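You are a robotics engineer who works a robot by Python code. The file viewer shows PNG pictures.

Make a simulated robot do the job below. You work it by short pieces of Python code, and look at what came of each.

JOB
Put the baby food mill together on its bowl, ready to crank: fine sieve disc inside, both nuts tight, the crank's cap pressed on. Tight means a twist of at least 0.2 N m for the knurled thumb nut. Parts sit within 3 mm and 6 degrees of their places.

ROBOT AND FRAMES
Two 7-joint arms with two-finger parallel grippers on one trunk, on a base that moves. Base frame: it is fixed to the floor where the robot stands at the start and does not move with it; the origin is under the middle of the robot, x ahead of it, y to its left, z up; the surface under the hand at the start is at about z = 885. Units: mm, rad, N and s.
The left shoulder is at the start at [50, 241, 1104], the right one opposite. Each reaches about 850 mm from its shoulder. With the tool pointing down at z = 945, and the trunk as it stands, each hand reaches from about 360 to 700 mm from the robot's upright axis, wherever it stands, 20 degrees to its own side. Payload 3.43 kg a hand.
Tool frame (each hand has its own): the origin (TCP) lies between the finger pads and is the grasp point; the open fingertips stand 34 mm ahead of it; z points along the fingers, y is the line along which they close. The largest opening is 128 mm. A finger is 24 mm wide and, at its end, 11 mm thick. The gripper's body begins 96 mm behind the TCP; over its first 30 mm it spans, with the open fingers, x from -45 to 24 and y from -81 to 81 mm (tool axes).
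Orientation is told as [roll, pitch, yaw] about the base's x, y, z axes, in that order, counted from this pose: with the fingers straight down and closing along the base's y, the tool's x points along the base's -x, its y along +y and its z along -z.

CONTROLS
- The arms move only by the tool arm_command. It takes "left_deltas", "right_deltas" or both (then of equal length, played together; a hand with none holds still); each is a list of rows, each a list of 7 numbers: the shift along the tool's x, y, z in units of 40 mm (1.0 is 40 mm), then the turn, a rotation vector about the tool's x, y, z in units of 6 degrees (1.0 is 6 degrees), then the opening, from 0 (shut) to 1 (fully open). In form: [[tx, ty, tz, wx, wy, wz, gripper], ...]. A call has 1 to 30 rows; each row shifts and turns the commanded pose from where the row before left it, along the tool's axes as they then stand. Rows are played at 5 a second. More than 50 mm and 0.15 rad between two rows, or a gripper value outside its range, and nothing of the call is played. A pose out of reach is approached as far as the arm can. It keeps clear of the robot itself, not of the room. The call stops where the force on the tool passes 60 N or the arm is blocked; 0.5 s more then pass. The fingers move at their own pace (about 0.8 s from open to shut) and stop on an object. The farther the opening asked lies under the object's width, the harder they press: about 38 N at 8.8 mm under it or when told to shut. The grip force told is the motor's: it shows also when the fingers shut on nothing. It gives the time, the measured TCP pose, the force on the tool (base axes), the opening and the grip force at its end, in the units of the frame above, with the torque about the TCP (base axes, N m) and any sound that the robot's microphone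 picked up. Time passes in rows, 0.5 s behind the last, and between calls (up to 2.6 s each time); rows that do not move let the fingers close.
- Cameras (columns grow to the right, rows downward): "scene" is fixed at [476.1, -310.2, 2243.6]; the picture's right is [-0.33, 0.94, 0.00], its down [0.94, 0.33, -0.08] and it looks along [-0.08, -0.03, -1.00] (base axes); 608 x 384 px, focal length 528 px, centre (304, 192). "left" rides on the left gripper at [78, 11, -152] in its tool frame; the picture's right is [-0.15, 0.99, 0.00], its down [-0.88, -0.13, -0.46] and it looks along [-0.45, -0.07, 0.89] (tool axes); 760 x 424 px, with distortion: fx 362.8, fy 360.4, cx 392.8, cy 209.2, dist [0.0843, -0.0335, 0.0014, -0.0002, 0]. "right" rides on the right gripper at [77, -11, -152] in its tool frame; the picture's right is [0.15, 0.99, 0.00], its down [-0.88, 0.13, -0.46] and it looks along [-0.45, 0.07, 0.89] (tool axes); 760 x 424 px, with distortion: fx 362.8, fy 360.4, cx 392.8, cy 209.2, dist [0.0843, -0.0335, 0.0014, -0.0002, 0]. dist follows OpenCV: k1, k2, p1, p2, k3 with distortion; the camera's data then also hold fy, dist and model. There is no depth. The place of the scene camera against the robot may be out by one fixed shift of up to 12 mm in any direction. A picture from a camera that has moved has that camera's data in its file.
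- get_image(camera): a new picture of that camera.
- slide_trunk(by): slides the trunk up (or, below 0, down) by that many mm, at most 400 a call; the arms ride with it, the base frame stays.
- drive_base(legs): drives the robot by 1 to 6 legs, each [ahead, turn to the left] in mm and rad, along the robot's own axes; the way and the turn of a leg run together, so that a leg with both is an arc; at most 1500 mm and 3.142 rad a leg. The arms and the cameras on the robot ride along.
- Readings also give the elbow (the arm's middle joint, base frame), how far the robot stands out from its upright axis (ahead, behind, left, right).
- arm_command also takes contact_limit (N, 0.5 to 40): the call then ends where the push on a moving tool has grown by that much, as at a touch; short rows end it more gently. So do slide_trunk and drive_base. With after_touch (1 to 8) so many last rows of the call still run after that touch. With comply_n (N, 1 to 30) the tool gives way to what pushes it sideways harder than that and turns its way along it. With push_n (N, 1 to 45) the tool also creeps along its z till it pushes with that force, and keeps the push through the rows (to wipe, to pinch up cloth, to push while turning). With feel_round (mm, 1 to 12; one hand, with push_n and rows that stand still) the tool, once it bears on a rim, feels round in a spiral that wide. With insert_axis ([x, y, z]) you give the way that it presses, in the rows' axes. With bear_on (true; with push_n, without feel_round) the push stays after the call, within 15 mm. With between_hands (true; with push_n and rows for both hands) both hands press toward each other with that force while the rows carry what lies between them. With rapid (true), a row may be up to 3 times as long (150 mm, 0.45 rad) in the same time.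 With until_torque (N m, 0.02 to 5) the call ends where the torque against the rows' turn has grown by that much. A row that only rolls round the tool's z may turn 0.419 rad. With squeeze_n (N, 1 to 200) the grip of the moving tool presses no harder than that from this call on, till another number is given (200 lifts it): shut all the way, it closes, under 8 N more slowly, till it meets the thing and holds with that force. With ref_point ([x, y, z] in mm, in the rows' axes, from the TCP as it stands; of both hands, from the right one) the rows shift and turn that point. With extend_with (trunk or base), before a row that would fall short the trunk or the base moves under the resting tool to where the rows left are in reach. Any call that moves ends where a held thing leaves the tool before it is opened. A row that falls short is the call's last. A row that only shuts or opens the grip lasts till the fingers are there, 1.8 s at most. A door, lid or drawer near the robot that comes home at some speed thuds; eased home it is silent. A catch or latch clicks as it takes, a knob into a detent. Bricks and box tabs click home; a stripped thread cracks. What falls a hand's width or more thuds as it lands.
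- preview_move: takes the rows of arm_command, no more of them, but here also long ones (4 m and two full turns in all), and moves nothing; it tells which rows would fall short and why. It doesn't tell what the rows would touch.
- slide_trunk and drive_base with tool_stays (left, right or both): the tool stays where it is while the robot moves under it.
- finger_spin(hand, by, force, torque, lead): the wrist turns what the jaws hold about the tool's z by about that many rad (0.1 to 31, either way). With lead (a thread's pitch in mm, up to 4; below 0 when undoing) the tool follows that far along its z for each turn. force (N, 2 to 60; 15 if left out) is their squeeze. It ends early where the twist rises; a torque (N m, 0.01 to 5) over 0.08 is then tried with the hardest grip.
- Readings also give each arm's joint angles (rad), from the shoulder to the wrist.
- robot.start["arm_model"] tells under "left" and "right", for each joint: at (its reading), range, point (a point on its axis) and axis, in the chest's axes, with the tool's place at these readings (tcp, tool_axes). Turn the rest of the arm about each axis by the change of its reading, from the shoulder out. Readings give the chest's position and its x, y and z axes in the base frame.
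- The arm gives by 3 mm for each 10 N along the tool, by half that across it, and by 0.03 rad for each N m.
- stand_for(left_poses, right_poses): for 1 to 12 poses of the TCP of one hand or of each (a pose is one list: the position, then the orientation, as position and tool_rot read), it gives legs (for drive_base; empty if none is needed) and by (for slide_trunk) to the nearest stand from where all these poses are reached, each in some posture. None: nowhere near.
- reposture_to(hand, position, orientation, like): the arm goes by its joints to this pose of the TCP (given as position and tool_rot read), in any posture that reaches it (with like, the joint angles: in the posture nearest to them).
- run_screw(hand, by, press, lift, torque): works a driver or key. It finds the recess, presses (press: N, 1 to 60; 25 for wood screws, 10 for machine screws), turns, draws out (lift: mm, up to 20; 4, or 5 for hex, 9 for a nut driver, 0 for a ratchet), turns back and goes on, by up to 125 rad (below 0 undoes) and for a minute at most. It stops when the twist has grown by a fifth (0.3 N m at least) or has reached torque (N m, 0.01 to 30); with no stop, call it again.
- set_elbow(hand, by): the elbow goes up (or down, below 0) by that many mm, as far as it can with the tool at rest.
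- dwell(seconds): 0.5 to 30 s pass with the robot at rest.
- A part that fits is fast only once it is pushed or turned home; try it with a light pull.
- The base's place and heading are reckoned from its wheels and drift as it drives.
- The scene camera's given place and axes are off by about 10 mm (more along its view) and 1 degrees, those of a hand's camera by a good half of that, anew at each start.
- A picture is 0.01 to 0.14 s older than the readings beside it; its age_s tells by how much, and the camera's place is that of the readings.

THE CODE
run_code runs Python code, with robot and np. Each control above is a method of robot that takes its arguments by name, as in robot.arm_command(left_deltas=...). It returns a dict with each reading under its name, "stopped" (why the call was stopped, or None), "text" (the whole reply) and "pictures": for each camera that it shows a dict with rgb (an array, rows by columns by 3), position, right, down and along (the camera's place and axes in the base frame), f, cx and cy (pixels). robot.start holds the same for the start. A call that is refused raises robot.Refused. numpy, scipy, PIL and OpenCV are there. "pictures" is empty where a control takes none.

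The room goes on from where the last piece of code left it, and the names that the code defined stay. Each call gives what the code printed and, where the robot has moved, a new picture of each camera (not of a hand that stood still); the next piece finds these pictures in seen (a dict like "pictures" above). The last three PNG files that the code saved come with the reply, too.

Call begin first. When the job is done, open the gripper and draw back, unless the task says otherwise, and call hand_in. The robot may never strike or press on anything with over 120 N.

Request:
begin()

```text
The code runs in /workdir/runs/start0.
t: 0.0
left_position: [304.8, -17.8, 1206.9]
left_tool_rot: [-0.001, 0.001, 0.001]
left_wrist_force: [-0.7, -0.2, -0.1]
left_torque: [-0.01, -0.01, 0.0]
left_opening: 128.2
left_gripper_force: 0.0
left_joint angles: [2.246, 0.084, -1.225, 1.379, -0.916, 2.011, -1.571]
left_elbow: [286.8, 246.1, 1305.8]
right_position: [268.7, -349.0, 1199.5]
right_tool_rot: [0.002, 0.002, 0.0]
right_wrist_force: [0.0, -0.4, 0.3]
right_torque: [0.03, 0.01, -0.02]
right_opening: 128.0
right_gripper_force: 0.0
right_joint angles: [0.131, 2.197, 0.607, 1.791, -0.702, 2.011, -2.552]
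right_elbow: [42.3, -484.8, 1296.2]
trunk travel left (down, up): [-275.0, 126.0]
robot x, y, heading: [0.6, -0.4, 0.004]
stands out: [361.0, 280.0, 314.0, 559.0]
chest position: [1.4, -0.8, 1103.6]
chest axes: [[1.0, 0.0, 0.0], [0.0, 1.0, 0.0], [0.0, 0.0, 1.0]]
at 0 s; pictures: scene, right, left
```

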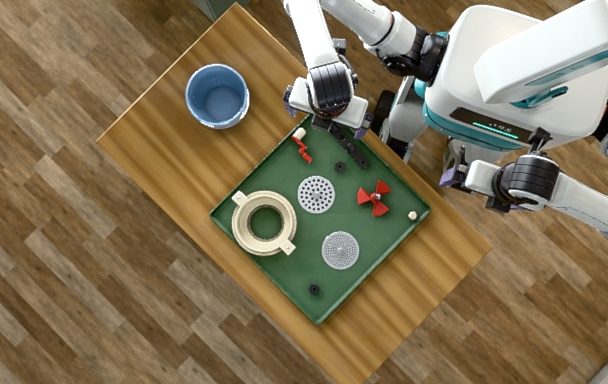

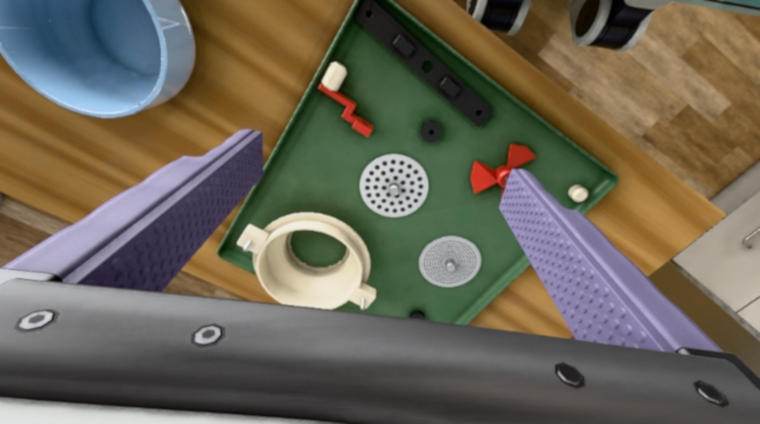

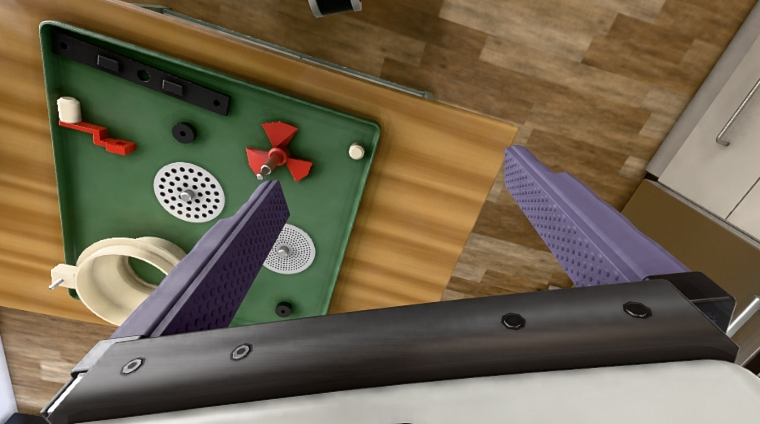

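```python
import numpy as np, cv2
from PIL import Image
S=robot.start
print(S.keys())
for k,v in S['pictures'].items():
    print(k,{kk:(vv if kk!='rgb' else vv.shape) for kk,vv in v.items()})
print(S['arm_model'])
def save(name,rgb,box=None,scale=2):
    im=Image.fromarray(np.asarray(rgb).astype(np.uint8))
    if box: im=im.crop(box)
    im=im.resize((int(im.width*scale),int(im.height*scale)),Image.LANCZOS)
    im.save(name)
P=S['pictures']
save('a.png',P['scene']['rgb'],(170,40,450,340),4)
save('b.png',P['right']['rgb'],(200,0,640,340),3)
save('c.png',P['left']['rgb'],(20,0,420,340),3)
```

```text
dict_keys(['stopped', 'text', 't', 'left_position', 'left_tool_rot', 'left_wrist_force', 'left_torque', 'left_opening', 'left_gripper_force', 'left_joint angles', 'left_elbow', 'right_position', 'right_tool_rot', 'right_wrist_force', 'right_torque', 'right_opening', 'right_gripper_force', 'right_joint angles', 'right_elbow', 'trunk travel left (down, up)', 'robot x, y, heading', 'stands out', 'chest position', 'chest axes', 'pictures', 'arm_model'])
scene {'position': array([ 476.1, -310.2, 2243.6]), 'right': array([-0.3279,  0.9447,  0.    ]), 'down': array([ 0.9416,  0.3268, -0.0813]), 'along': array([-0.0768, -0.0267, -0.9967]), 'f': 527.5, 'cx': 304.0, 'cy': 192.0, 'age_s': 0.105, 'rgb': (384, 608, 3)}
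right {'position': array([ 190.3, -361.2, 1354.1]), 'right': array([-0.1474,  0.9891,  0.0015]), 'down': array([0.8804, 0.1305, 0.456 ]), 'along': array([ 0.4508,  0.0685, -0.89  ]), 'f': 362.8, 'cx': 392.8, 'cy': 209.2, 'fy': 360.4, 'dist': array([ 0.0843, -0.0335,  0.0014, -0.0002,  0.    ]), 'model': 'radial', 'age_s': 0.099, 'rgb': (424, 760, 3)}
left {'position': array([ 228.6,   -6.8, 1358.7]), 'right': array([ 0.1446,  0.9894, -0.0026]), 'down': array([ 0.8806, -0.1275,  0.4565]), 'along': array([ 0.4513, -0.0684, -0.8898]), 'f': 362.8, 'cx': 392.8, 'cy': 209.2, 'fy': 360.4, 'dist': array([ 0.0843, -0.0335,  0.0014, -0.0002,  0.    ]), 'model': 'radial', 'age_s': 0.104, 'rgb': (424, 760, 3)}
{'left': {'at': [2.24572, 0.08343, -1.22592, 1.37794, -0.91595, 2.00992, -1.57149], 'range': [[-1.15192, 2.96706], [-0.40143, 2.56563], [-2.56563, 2.56563], [0.03491, 2.51327], [-2.86234, 2.86234], [-2.00713, 2.00713], [-3.00197, 3.00197]], 'point': [[50.0, 176.7, 0.0], [50.0, 241.1, 0.0], [122.4, 248.9, 57.9], [288.2, 248.2, 199.3], [304.2, 166.6, 251.3], [304.6, -17.9, 338.3], [304.6, -18.0, 283.3]], 'axis': [[0.0, -1.0, 0.0], [-0.6248, 0.0, 0.7807], [-0.778, -0.0834, -0.6227], [0.6101, -0.3369, -0.7172], [-0.0019, 0.9045, -0.4265], [1.0, 0.0022, 0.0004], [-0.0004, 0.0015, 1.0]], 'slides': [False, False, False, False, False, False, False], 'tcp': [304.7, -18.2, 102.3], 'tool_axes': [[-1.0, -0.0015, -0.0004], [-0.0015, 1.0, -0.0015], [0.0004, -0.0015, -1.0]]}, 'right': {'at': [0.13142, 2.19719, 0.6072, 1.79053, -0.70127, 2.00992, -2.55185], 'range': [[-1.15192, 2.96706], [-0.40143, 2.56563], [-2.56563, 2.56563], [0.03491, 2.51327], [-2.86234, 2.86234], [-2.00713, 2.00713], [-3.00197, 3.00197]], 'point': [[50.0, -176.8, 0.0], [50.0, -241.2, 0.0], [42.9, -316.5, 54.1], [41.3, -485.6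, 191.5], [115.3, -451.7, 246.1], [268.7, -349.0, 332.9], [268.7, -349.0, 277.9]], 'axis': [[0.0, -1.0, 0.0], [-0.9914, 0.0, -0.131], [-0.0768, -0.8101, 0.5812], [-0.6528, 0.4815, 0.5848], [0.7522, 0.5031, 0.4255], [-0.5564, 0.8309, 0.0013], [-0.0004, 0.0012, -1.0]], 'slides': [False, False, False, False, False, False, False], 'tcp': [268.6, -348.7, 96.9], 'tool_axes': [[-1.0, -0.0003, 0.0004], [-0.0003, 1.0, 0.0012], [-0.0004, 0.0012, -1.0]]}}
at 0 s; pictures: a.png, b.png, c.png
```

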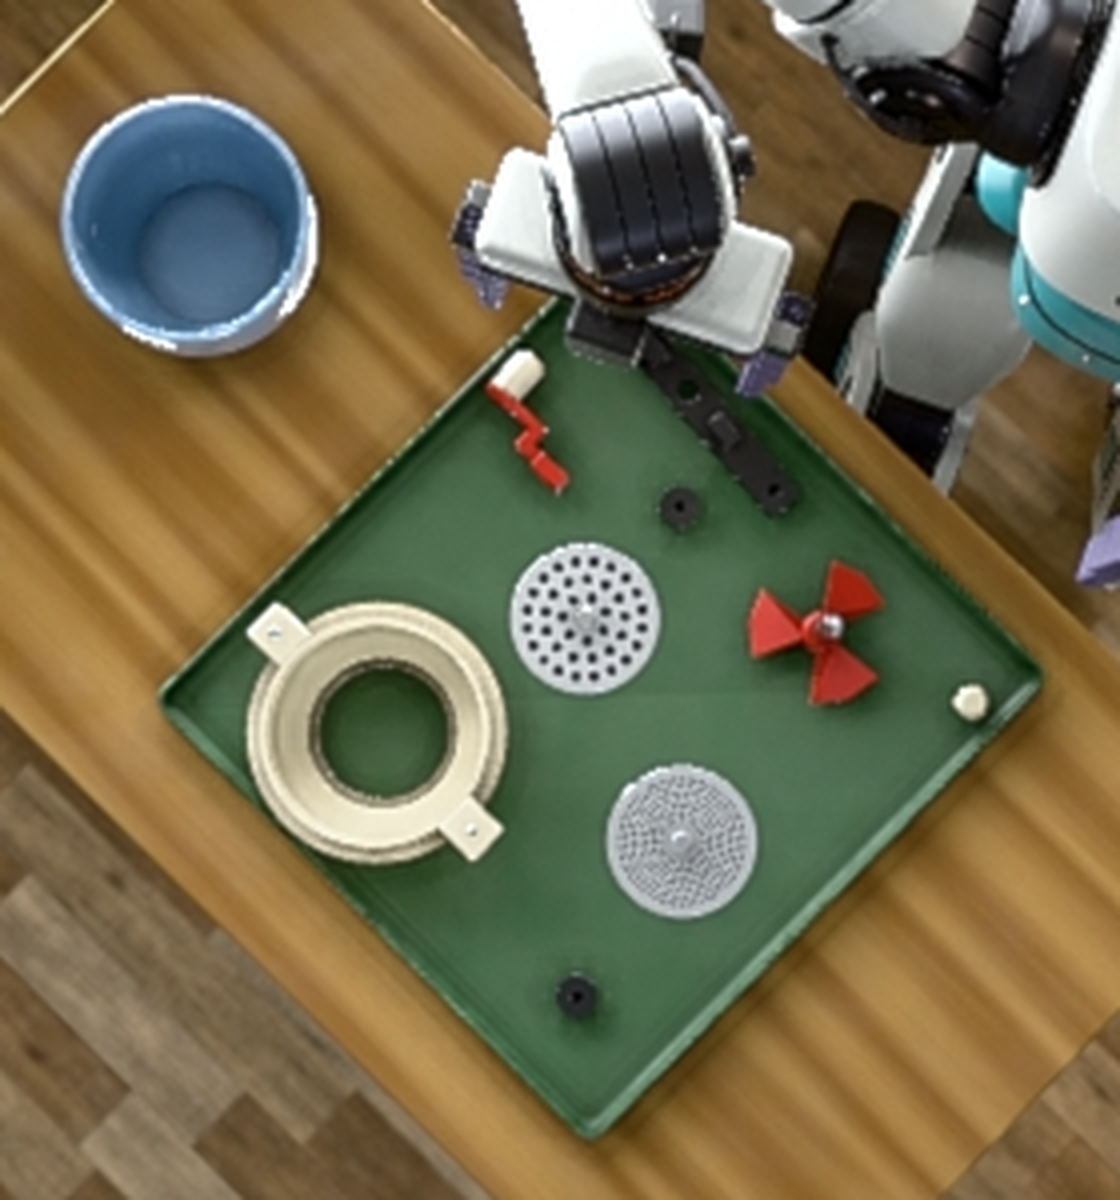

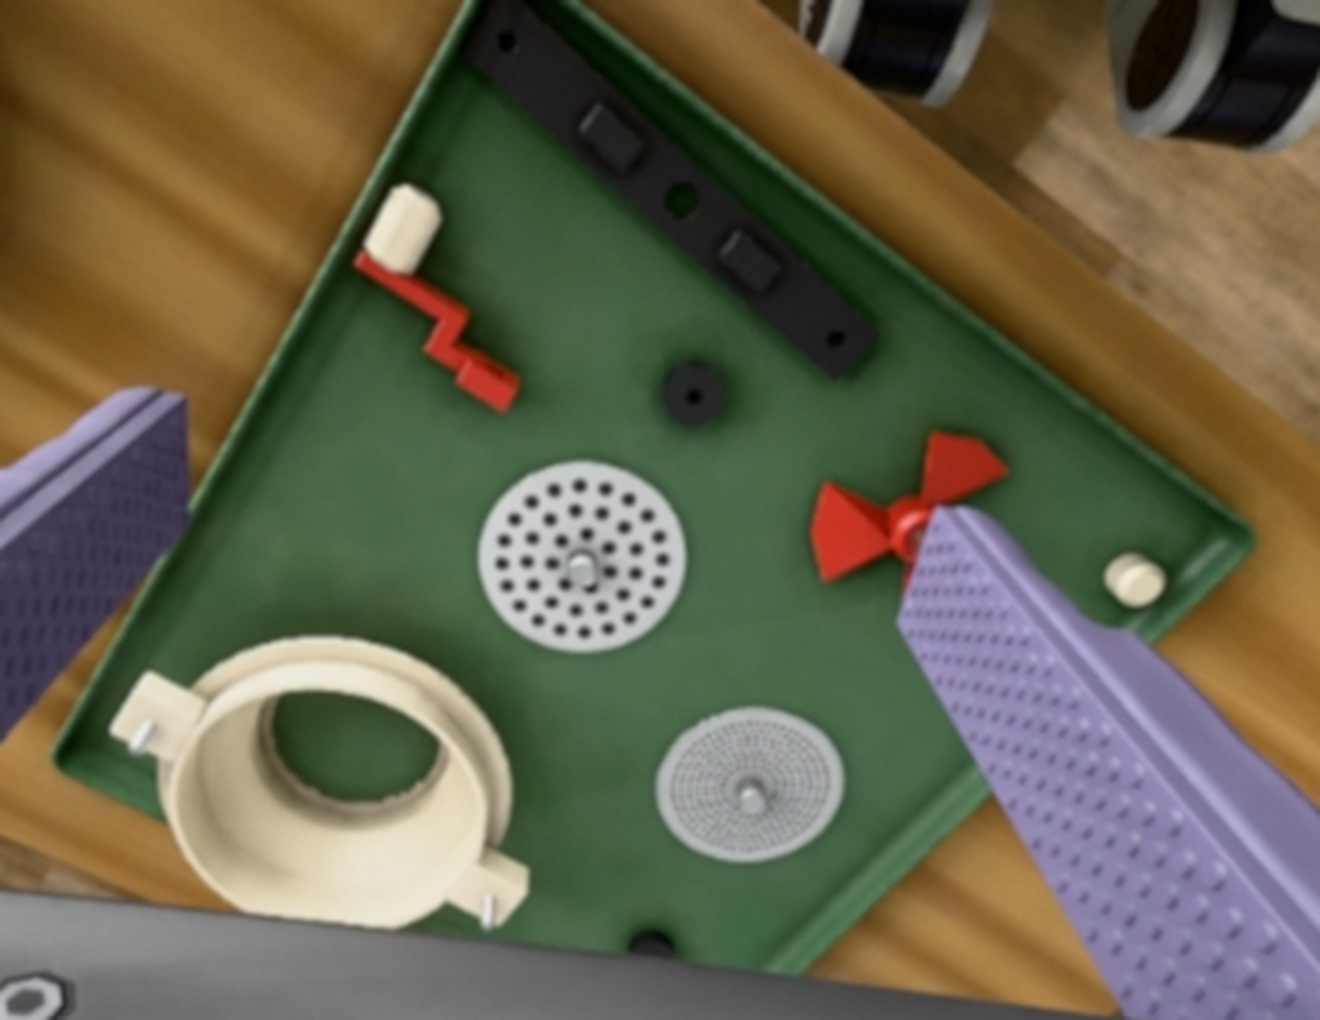

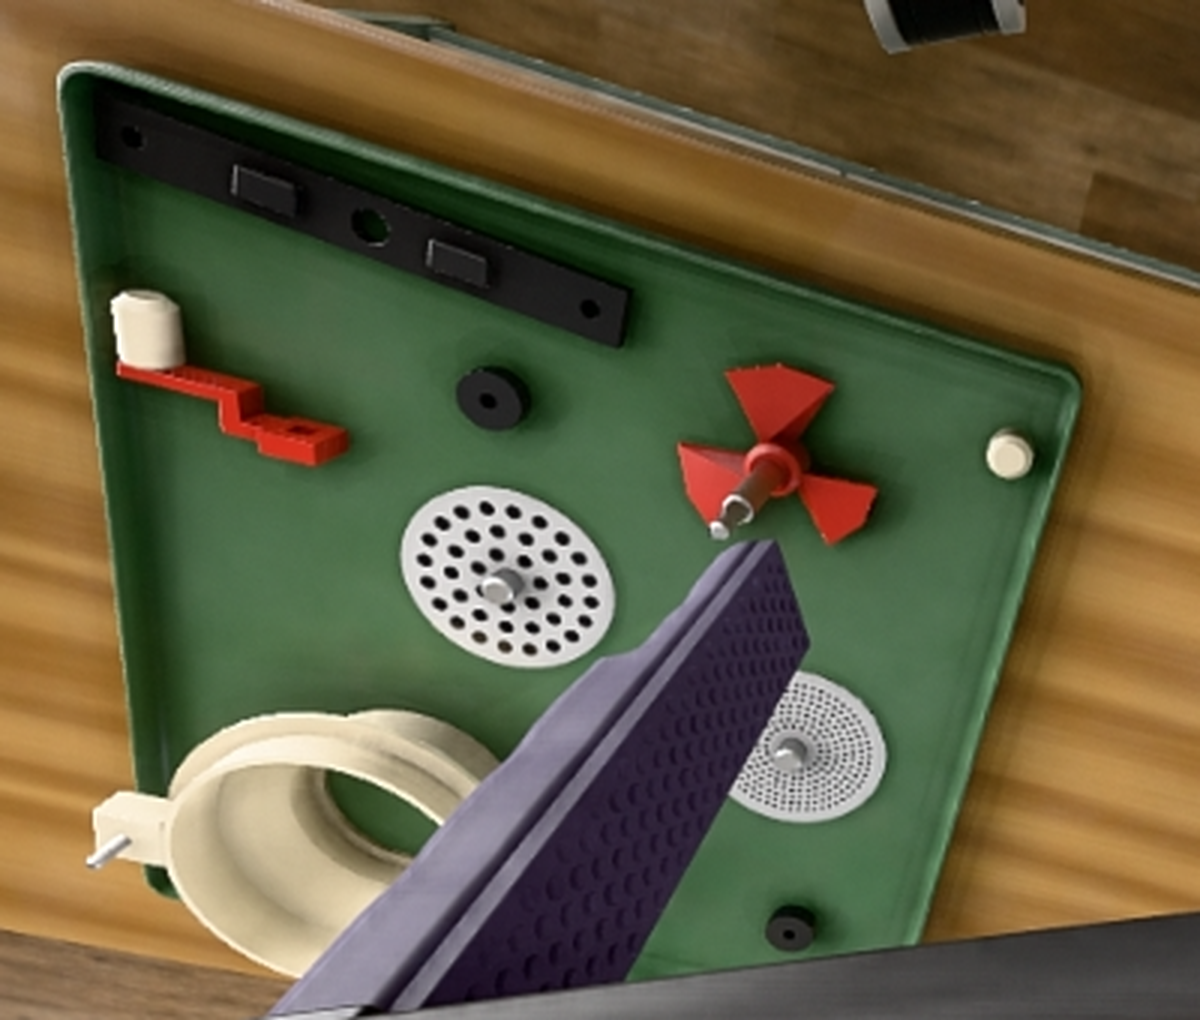

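```python
from scipy.spatial.transform import Rotation as Rot
def Kof(c):
    return np.array([[c['f'],0,c['cx']],[0,c.get('fy',c['f']),c['cy']],[0,0,1.]]), np.array(c.get('dist',np.zeros(5)),float)
def Rc(c):
    M=np.stack([c['right'],c['down'],c['along']],1).astype(float)
    u,s,vt=np.linalg.svd(M); return u@vt
def ray(c,uv):
    K,d=Kof(c)
    p=cv2.undistortPoints(np.array(uv,float).reshape(-1,1,2),K,d).reshape(-1,2)
    v=np.c_[p,np.ones(len(p))]@Rc(c).T
    v/=np.linalg.norm(v,axis=1)[:,None]
    return v if np.ndim(uv)>1 else v[0]
def onz(c,uv,z):
    v=ray(c,uv); o=np.array(c['position'],float)
    if v.ndim==1: return o+v*(z-o[2])/v[2]
    return o+v*((z-o[2])/v[:,2])[:,None]
def proj(c,X):
    K,d=Kof(c); X=np.array(X,float)
    Y=(X.reshape(-1,3)-c['position'])@Rc(c)
    p,_=cv2.projectPoints(Y,np.zeros(3),np.zeros(3),K,d)
    p=p.reshape(-1,2)
    return p if X.ndim>1 else p[0]
def tri(obs):
    A=np.zeros((3,3));b=np.zeros(3)
    for c,uv in obs:
        v=ray(c,uv);M=np.eye(3)-np.outer(v,v);A+=M;b+=M@c['position']
    X=np.linalg.solve(A,b)
    return X,[np.round(proj(c,X)-np.array(uv),1) for c,uv in obs]
np.set_printoptions(precision=2,suppress=True)
sc,cr,cl=P['scene'],P['right'],P['left']
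def s4(x,y): return (170+x/4,40+y/4)
def r3(x,y): return (200+x/3,y/3)
def l3(x,y): return (20+x/3,y/3)
items={'nutA':(s4(680,507),r3(694,397),l3(488,401)),'cap':(s4(970,702),r3(1137,582),l3(1009,456)),
'coarse':(s4(586,618),r3(582,570),l3(497,590)),'fine':(s4(680,838),r3(752,798),l3(788,757)),
'bridgeC':(s4(688,390),r3(681,201),l3(370,227)),'bridgeL':(s4(774,490),r3(836,339),l3(589,308)),
'stud1':(s4(274,633),r3(138,745),l3(92,862))}
for k,(a,b,c) in items.items():
    print(k,tri([(sc,a),(cr,b),(cl,c)]),tri([(cr,b),(cl,c)])[0])
for k,p,z in [('bowl',(190,222),985),('bowlbot',(210,250),890),('body',(378,730),950),('stud2',(472,830),960),('nutB',(577,997),900),('rotor',(830,627),980),('crank',(530,440),895),('trayc1',(160,700),905),('trayc2',(595,1138),905),('trayc3',(1042,680),905)]:
    print(k,onz(sc,s4(*p),z))
for p in [(237,3),(97,142),(492,250),(362,384)]: print(onz(sc,p,885))
```

```text
nutA (array([ 299.56, -285.25,  915.53]), [array([-3.8,  5.5]), array([9.3, 0.5]), array([-11.1, -11.1])]) [ 313.21 -292.92  889.18]
cap (array([353.72, -76.83, 916.63]), [array([-4.8,  3.9]), array([10.7,  1.2]), array([-3.6, -8.5])]) [366.95 -77.2  895.34]
coarse (array([ 383.24, -317.89,  914.77]), [array([-3.3,  4.7]), array([9.2, 0.6]), array([-10.4,  -7.7])]) [ 402.23 -328.15  884.84]
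fine (array([ 491.78, -216.9 ,  915.08]), [array([-2.8,  3.7]), array([ 8.5, -0. ]), array([-6.9, -4.4])]) [ 514.81 -220.93  888.16]
bridgeC (array([ 228.3 , -304.92,  908.16]), [array([-4.3,  6.4]), array([9.2, 0.4]), array([-13.8, -15.5])]) [ 239.11 -313.19  882.89]
bridgeL (array([ 269.64, -233.03,  910.01]), [array([-4.3,  5.6]), array([9.5, 0.3]), array([ -9.6, -12.5])]) [ 281.4  -238.26  886.34]
stud1 (array([ 456.57, -488.32,  981.19]), [array([-2. ,  4.6]), array([9.6, 0.3]), array([-15.3,  -5.6])]) [ 484.24 -512.23  949.32]
bowl [ 225.76 -619.63  985.  ]
bowlbot [ 220.09 -624.31  890.  ]
body [ 478.93 -411.64  950.  ]
stud2 [ 517.23 -336.95  960.  ]
nutB [ 596.18 -241.23  900.  ]
rotor [ 331.66 -173.51  980.  ]
crank [ 270.67 -385.63  895.  ]
trayc1 [ 506.46 -552.13  905.  ]
trayc2 [ 674.23 -202.51  905.  ]
trayc3 [310.96 -27.57 905.  ]
[ -46.98 -680.57  885.  ]
[ 424.75 -898.68  885.  ]
[354.33 157.17 885.  ]
[780.4  -50.54 885.  ]
at 0 s; pictures: none, as the robot has not moved
```

```python
R0=np.diag([-1.,1,-1])
def rpy2R(r): return Rot.from_euler('xyz',r).as_matrix()@R0
def R2rpy(R): return Rot.from_matrix(R@R0).as_euler('xyz')
def Ryaw(deg): return rpy2R([0,0,np.radians(deg)])
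ST=dict(S)
GR={'left':1.0,'right':1.0}
LOG=[]
def upd(r):
    for k,v in r.items():
        if k!='pictures': ST[k]=v
    return r
def pose(h): return np.array(ST[h+'_position'],float), rpy2R(ST[h+'_tool_rot'])
def show(r,h=None):
    for hh in ([h] if h else ['left','right']):
        print(hh,'t',r.get('t'),'p',r.get(hh+'_position'),'rpy',np.round(np.degrees(r.get(hh+'_tool_rot')),1),'F',r.get(hh+'_wrist_force'),'T',r.get(hh+'_torque'),'op',r.get(hh+'_opening'),'gf',r.get(hh+'_gripper_force'),'stop:',r['stopped'])
r=upd(robot.drive_base(legs=[[-150,0]]))
print(r['text'])
```

```text
t: 1.6
left_position: [157.7, -16.6, 1206.2]
left_tool_rot: [-0.001, 0.001, 0.002]
left_wrist_force: [0.1, -0.2, -0.1]
left_torque: [0.01, 0.03, 0.01]
left_opening: 128.2
left_gripper_force: 0.1
left_joint angles: [2.246, 0.084, -1.225, 1.379, -0.916, 2.011, -1.571]
left_elbow: [142.5, 246.4, 1304.0]
right_position: [124.2, -348.9, 1201.4]
right_tool_rot: [0.002, 0.002, 0.001]
right_wrist_force: [0.2, -0.3, -0.1]
right_torque: [-0.02, -0.03, 0.01]
right_opening: 128.0
right_gripper_force: 0.1
right_joint angles: [0.131, 2.197, 0.607, 1.791, -0.702, 2.011, -2.552]
right_elbow: [-103.3, -482.8, 1297.5]
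trunk travel left (down, up): [-275.0, 126.0]
robot x, y, heading: [-140.6, 1.7, 0.006]
stands out: [361.0, 280.0, 314.0, 559.0]
chest position: [-145.9, 0.1, 1103.1]
chest axes: [[1.0, 0.0023, 0.0003], [-0.0023, 1.0, 0.0], [-0.0003, 0.0, 1.0]]
at 2 s; pictures: scene, right, left
```

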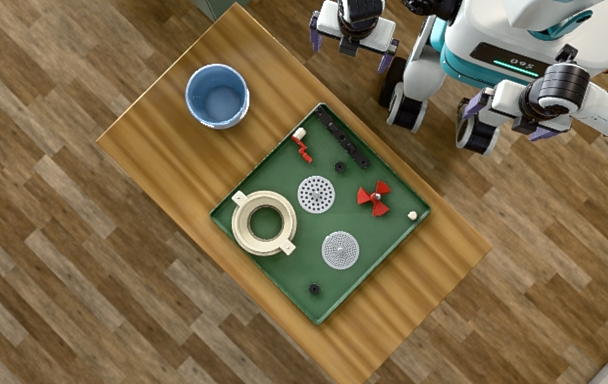

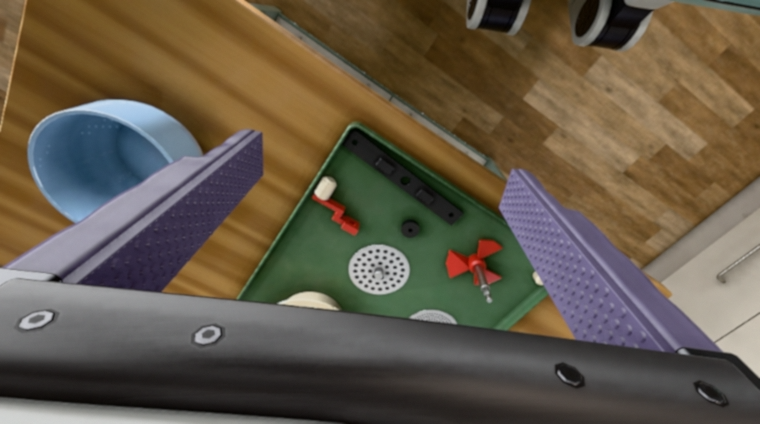

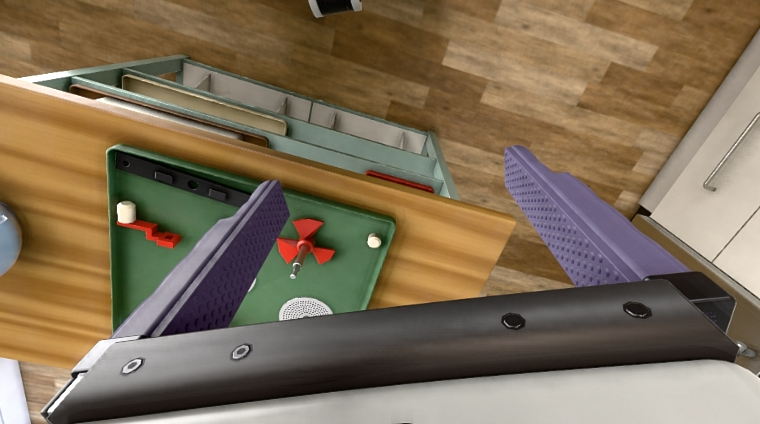

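```python
t0=ST['t']
r=upd(robot.drive_base(legs=[[-75,0]])); print(r['t']-t0,r['stopped'],r['robot x, y, heading']); t0=r['t']
r=upd(robot.drive_base(legs=[[-75,0]])); print(r['t']-t0,r['stopped'],r['robot x, y, heading']); t0=r['t']
r=upd(robot.drive_base(legs=[[0,np.radians(-27)]])); print(r['t']-t0,r['stopped'],r['robot x, y, heading']); t0=r['t']
```

```text
1.4 None [-217.0, -0.6, 0.001]
1.2999999999999998 None [-292.9, -0.4, -0.002]
1.9000000000000004 None [-299.3, 1.5, -0.477]
at 6 s; pictures: scene, right, left
```

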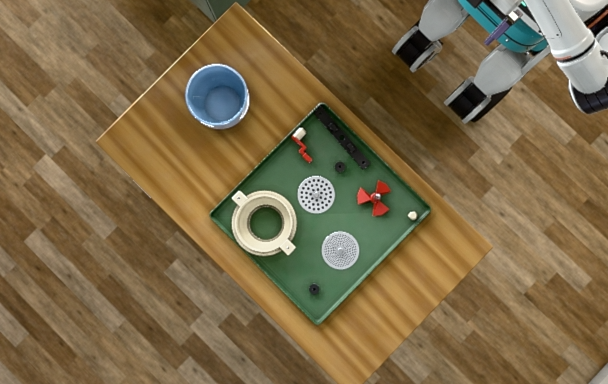

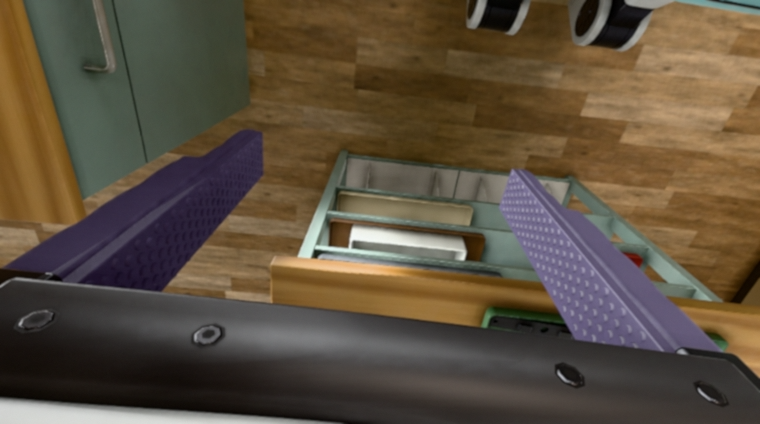

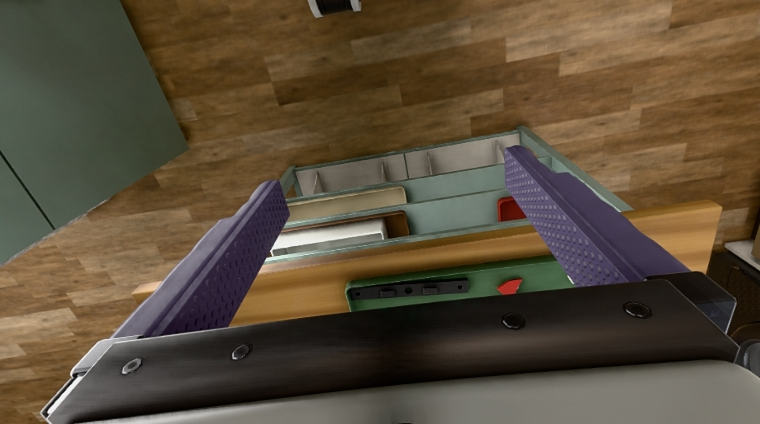

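```python
U=np.array([0.902,-0.432,0]);V=np.array([0.432,0.902,0])
def uv(X): return np.round([X@U,X@V,X[2]])
cl,cr=seen['left'],seen['right']
print('cab corner',uv(onz(cl,(189,148),0)),uv(onz(cr,(250,105),0)))
print('cab top',uv(onz(cr,(85,218),900)),uv(onz(cr,(38,0),900)))
print('shelf',uv(onz(cl,(295,167),0)),uv(onz(cl,(521,127),0)),uv(onz(cr,(342,152),0)),uv(onz(cr,(574,178),0)))
print('table',uv(onz(cr,(272,259),885)),uv(onz(cl,(722,204),885)),uv(onz(cl,(135,290),885)))
print('casters',uv(onz(cl,(335,15),50)),uv(onz(cr,(497,32),50)),uv(onz(cr,(610,48),50)))
print('robot',uv(np.array(ST['chest position'])),ST['robot x, y, heading'],uv(np.array(ST['right_elbow'])))
```

```text
cab corner [ 259. -981.    0.] [ 240. -971.    0.]
cab top [ 207. -882.  900.] [ -58. -862.  900.]
shelf [ 399. -612.    0.] [392. 267.   0.] [ 376. -635.    0.] [380. 283.   0.]
table [ 260. -640.  885.] [273. 271. 885.] [ 276. -615.  885.]
casters [ -82. -318.   50.] [ -94. -160.   50.] [-85. 209.  50.]
robot [-266. -128. 1103.] [-299.3, 1.5, -0.477] [-240. -615. 1294.]
at 6 s; pictures: none, as the robot has not moved
```

```python
r=upd(robot.slide_trunk(by=90)); t0=r['t']
r=upd(robot.drive_base(legs=[[0,-0.476]])); print(r['t']-t0,r['stopped'],r['robot x, y, heading']); t0=r['t']
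r=upd(robot.drive_base(legs=[[230,0]])); print(r['t']-t0,r['stopped'],r['robot x, y, heading']); t0=r['t']
r=upd(robot.drive_base(legs=[[80,0]])); print(r['t']-t0,r['stopped'],r['robot x, y, heading']); t0=r['t']
r=upd(robot.drive_base(legs=[[0,0.33]])); print(r['t']-t0,r['stopped'],r['robot x, y, heading']); t0=r['t']
print(r['text']); print(uv(np.array(ST['chest position'])))
```

```text
2.2 None [-295.5, -3.1, -0.974]
2.0999999999999996 None [-161.4, -193.4, -0.978]
1.3000000000000007 None [-120.2, -262.3, -0.975]
1.5999999999999996 None [-120.8, -260.1, -0.641]
t: 15.0
left_position: [113.9, -453.6, 1295.4]
left_tool_rot: [-0.003, 0.0, -0.635]
left_wrist_force: [0.3, -0.1, 0.1]
left_torque: [-0.03, -0.03, 0.01]
left_opening: 128.2
left_gripper_force: 0.0
left_joint angles: [2.246, 0.086, -1.225, 1.381, -0.913, 2.011, -1.571]
left_elbow: [259.6, -229.8, 1392.0]
right_position: [-110.5, -701.3, 1289.4]
right_tool_rot: [0.002, 0.0, -0.638]
right_wrist_force: [0.1, 0.0, -0.2]
right_torque: [0.0, -0.01, -0.01]
right_opening: 128.0
right_gripper_force: 0.1
right_joint angles: [0.127, 2.199, 0.609, 1.787, -0.702, 2.011, -2.553]
right_elbow: [-376.5, -677.1, 1383.5]
trunk travel left (down, up): [-364.0, 37.0]
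robot x, y, heading: [-120.8, -260.1, -0.641]
stands out: [361.0, 280.0, 314.0, 559.0]
chest position: [-120.9, -260.3, 1192.9]
chest axes: [[0.8039, -0.5948, 0.0001], [0.5948, 0.8039, 0.0002], [-0.0002, -0.0001, 1.0]]
[   3. -287. 1193.]
at 15 s; pictures: scene, right, left
```

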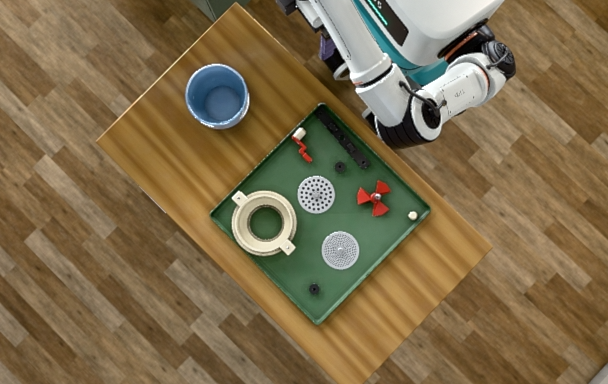

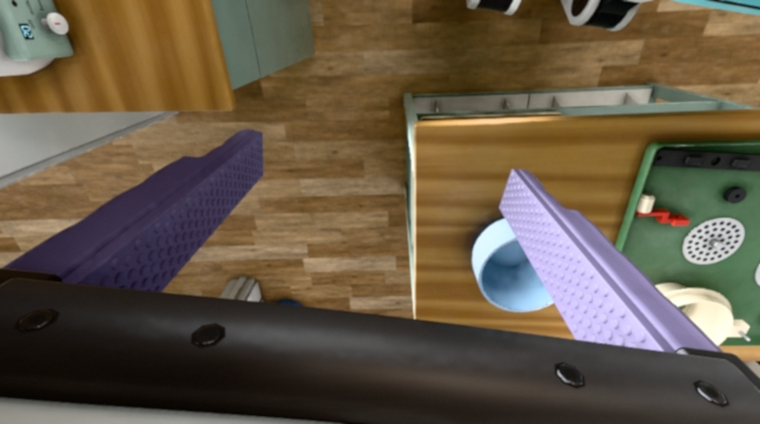

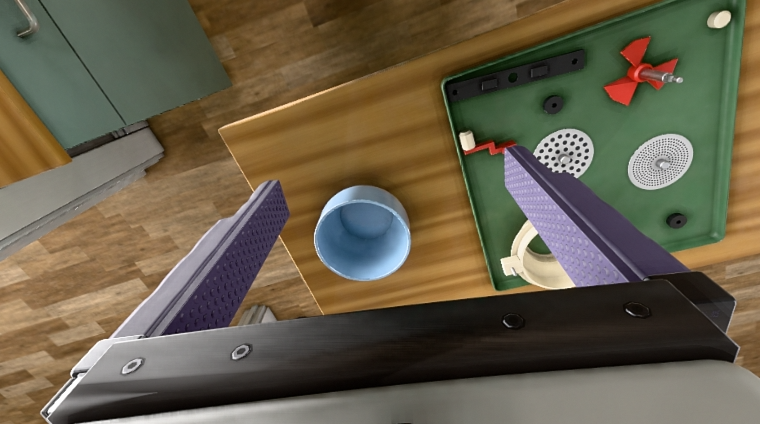

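```python
CMD={h:pose(h) for h in ['left','right']}
def sync(h): CMD[h]=pose(h)
def mkrows(p0,Ra,p1,Rb,g,step=30.,rstep=0.12,n=None):
    rv=Rot.from_matrix(Ra.T@Rb).as_rotvec(); d=np.array(p1,float)-p0
    if n is None: n=int(max(1,np.ceil(np.linalg.norm(d)/step),np.ceil(np.linalg.norm(rv)/rstep)))
    rows=[];R=Ra.copy()
    for i in range(n):
        rows.append([float(x) for x in list(R.T@(d/n)/40)+list(rv/n/np.radians(6))+[g]])
        R=R@Rot.from_rotvec(rv/n).as_matrix()
    return rows
def move(h,p=None,R=None,g=None,step=30.,rstep=0.12,hold=0,base='meas',quiet=False,n=None,**kw):
    p0,Ra=pose(h) if base=='meas' else CMD[h]
    if p is None: p=p0
    if R is None: R=Ra
    if g is not None: GR[h]=g
    rows=mkrows(p0,Ra,p,R,GR[h],step,rstep,n)+[[0,0,0,0,0,0,GR[h]]]*hold
    for i in range(0,len(rows),30):
        r=upd(robot.arm_command(**{h+'_deltas':rows[i:i+30]},**kw))
        if r['stopped']: break
    CMD[h]=(np.array(p,float),R)
    if r['stopped']: sync(h)
    if not quiet: show(r,h)
    return r
def prev(h,p,R):
    p0,Ra=pose(h)
    rows=mkrows(p0,Ra,p,R,GR[h],40,0.14)
    if len(rows)>30: rows=mkrows(p0,Ra,p,R,GR[h],n=30)
    r=robot.preview_move(**{h+'_deltas':rows}); return r['text']
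DATA=[]
def snap(h,tag=''):
    r=robot.get_image(camera=h); c=r['pictures'][h]
    c=dict(c); c['hand']=h; c['tp'],c['tR']=pose(h); c['tag']=tag; c['op']=ST[h+'_opening']
    DATA.append(c); return c
print(prev('left',[300,-270,1120],Ryaw(-30)))
r=move('left',[300,-270,1120],Ryaw(-30))
print(r['text'])
for i in range(3):
    r=upd(robot.arm_command(left_deltas=[[0,0,0,0,0,0,1]])); show(r,'left')
r=robot.get_image(camera='left'); print(r['text'], r.keys())
```

```text
every row is in reach
left t 17.8 p [300.3, -270.2, 1120.6] rpy [  0.    0.2 -29.9] F [0.3, -0.5, -0.2] T [-0.01, -0.01, -0.01] op 128.2 gf 0.1 stop: None
t: 17.8
left_position: [300.3, -270.2, 1120.6]
left_tool_rot: [0.0, 0.004, -0.522]
left_wrist_force: [0.3, -0.5, -0.2]
left_torque: [-0.01, -0.01, -0.01]
left_opening: 128.2
left_gripper_force: 0.1
left_joint angles: [2.129, 1.026, -1.635, 2.103, -1.103, 1.777, -1.911]
left_elbow: [337.4, 19.6, 1285.8]
right_position: [-110.1, -701.4, 1289.3]
right_tool_rot: [0.002, 0.0, -0.638]
right_wrist_force: [-0.3, 0.1, 0.1]
right_torque: [0.03, 0.02, 0.03]
right_opening: 128.0
right_gripper_force: 0.1
right_joint angles: [0.129, 2.197, 0.607, 1.789, -0.702, 2.009, -2.553]
right_elbow: [-376.5, -677.1, 1383.5]
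left joints allow a turn about the tool's z of: [1.047, -5.236]
trunk travel left (down, up): [-364.0, 37.0]
robot x, y, heading: [-120.7, -260.1, -0.641]
stands out: [392.0, 280.0, 557.0, 560.0]
chest position: [-119.4, -260.6, 1194.6]
chest axes: [[0.8041, -0.5944, 0.0], [0.5944, 0.8041, 0.0003], [-0.0001, -0.0002, 1.0]]
left t 18.1 p [300.5, -270.0, 1120.4] rpy [  0.1   0.2 -29.9] F [-0.2, 0.5, 0.3] T [-0.01, 0.01, -0.03] op 128.2 gf 0.0 stop: None
left t 18.4 p [300.4, -270.0, 1120.4] rpy [  0.1   0.2 -29.9] F [0.0, 0.1, -0.1] T [0.0, 0.0, 0.0] op 128.2 gf 0.1 stop: None
left t 18.7 p [300.4, -270.0, 1120.5] rpy [  0.1   0.2 -29.9] F [0.6, 0.1, -0.2] T [0.01, 0.03, -0.01] op 128.2 gf 0.1 stop: None
taken dict_keys(['stopped', 'text', 'taken', 'pictures'])
at 19 s; pictures: scene, left
```

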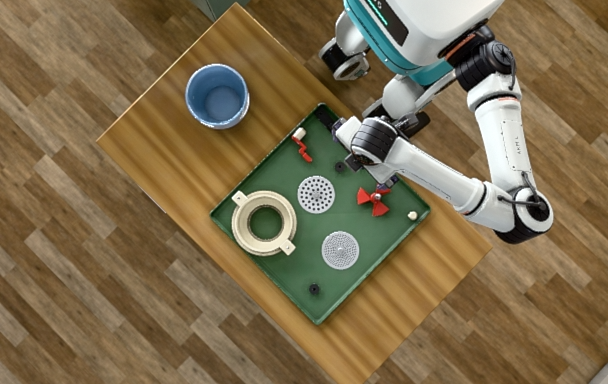

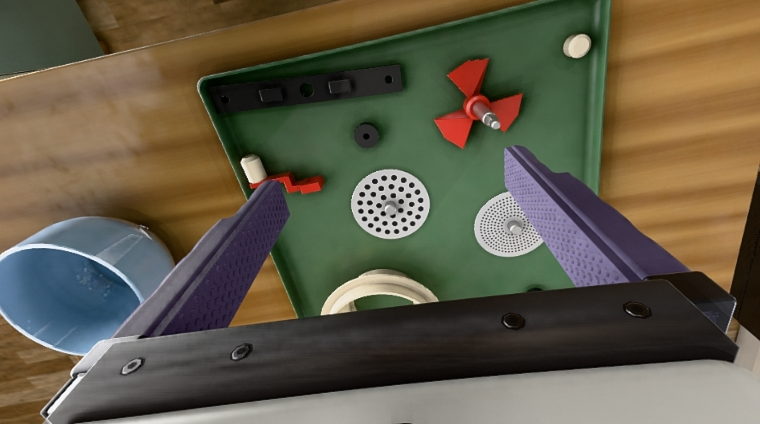

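```python
def Rtilt(yaw,pitch=0,roll=0):
    # yaw about base z after pitch/roll in the yawed frame; pitch>0: fingers swing back toward -x(yawed)
    return rpy2R(np.radians([roll,pitch,yaw]))
c=snap('left','cal0')
poses=[([360,-300,1080],(-30,0,0)),([400,-250,1080],(0,0,0)),([400,-340,1090],(40,0,0)),([400,-330,1090],(80,0,0)),([400,-280,1080],(-70,0,0)),
([340,-270,1080],(-30,-25,0)),([330,-300,1080],(-30,15,0)),([380,-260,1090],(-30,0,-25)),([340,-360,1090],(-30,0,20))]
for i,(p,a) in enumerate(poses):
    t=prev('left',p,Rtilt(*a))
    if 'every row' not in t: print(i,t); continue
    r=move('left',p,Rtilt(*a),hold=2)
    snap('left','cal%d'%(i+1))
def sheet(cs,name,cols=2,scale=1):
    ims=[np.asarray(c['rgb']) for c in cs]
    while len(ims)%cols: ims.append(np.zeros_like(ims[0]))
    save(name,np.vstack([np.hstack(ims[i:i+cols]) for i in range(0,len(ims),cols)]),None,scale)
sheet(DATA[1:5],'a.png');sheet(DATA[5:],'b.png')
```

```text
left t 20.1 p [359.9, -300.1, 1080.4] rpy [  0.1  -0.4 -29.9] F [-1.1, -0.5, 0.5] T [0.01, 0.0, 0.02] op 128.2 gf 0.1 stop: None
left t 21.6 p [400.6, -250.6, 1079.3] rpy [-0.1  0.2 -0.2] F [0.0, 0.1, 0.0] T [0.02, -0.01, 0.01] op 128.2 gf 0.0 stop: None
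left t 23.3 p [400.6, -340.1, 1091.6] rpy [ 0.3  0.1 40.2] F [0.4, -0.3, 0.2] T [-0.02, -0.01, -0.03] op 128.2 gf 0.1 stop: None
left t 24.9 p [399.6, -330.0, 1087.7] rpy [-0.2 -0.1 79.9] F [0.6, 0.1, 0.6] T [-0.03, -0.03, -0.04] op 128.2 gf 0.1 stop: None
left t 29.8 p [400.7, -280.3, 1082.8] rpy [  0.1  -0.4 -70.2] F [-0.3, -0.5, 0.5] T [-0.01, -0.01, -0.01] op 128.2 gf 0.1 stop: None
left t 31.8 p [339.8, -270.7, 1078.6] rpy [  0.1 -25.3 -29.9] F [-1.3, 0.4, 0.7] T [0.01, 0.0, -0.02] op 128.2 gf 0.1 stop: None
left t 33.5 p [327.7, -298.7, 1081.3] rpy [  0.   15.4 -30. ] F [-0.1, -0.2, -0.9] T [0.0, -0.01, -0.01] op 128.2 gf 0.1 stop: None
left t 35.2 p [381.4, -259.6, 1089.6] rpy [-24.9  -0.1 -29.9] F [0.1, 0.6, 0.4] T [0.0, 0.03, -0.03] op 128.2 gf 0.1 stop: None
left t 37.3 p [338.6, -361.3, 1090.0] rpy [ 20.2   0.  -30.2] F [0.0, -0.7, 0.1] T [0.0, -0.02, 0.01] op 128.2 gf 0.1 stop: None
at 37 s; pictures: scene, left, a.png, b.png
```

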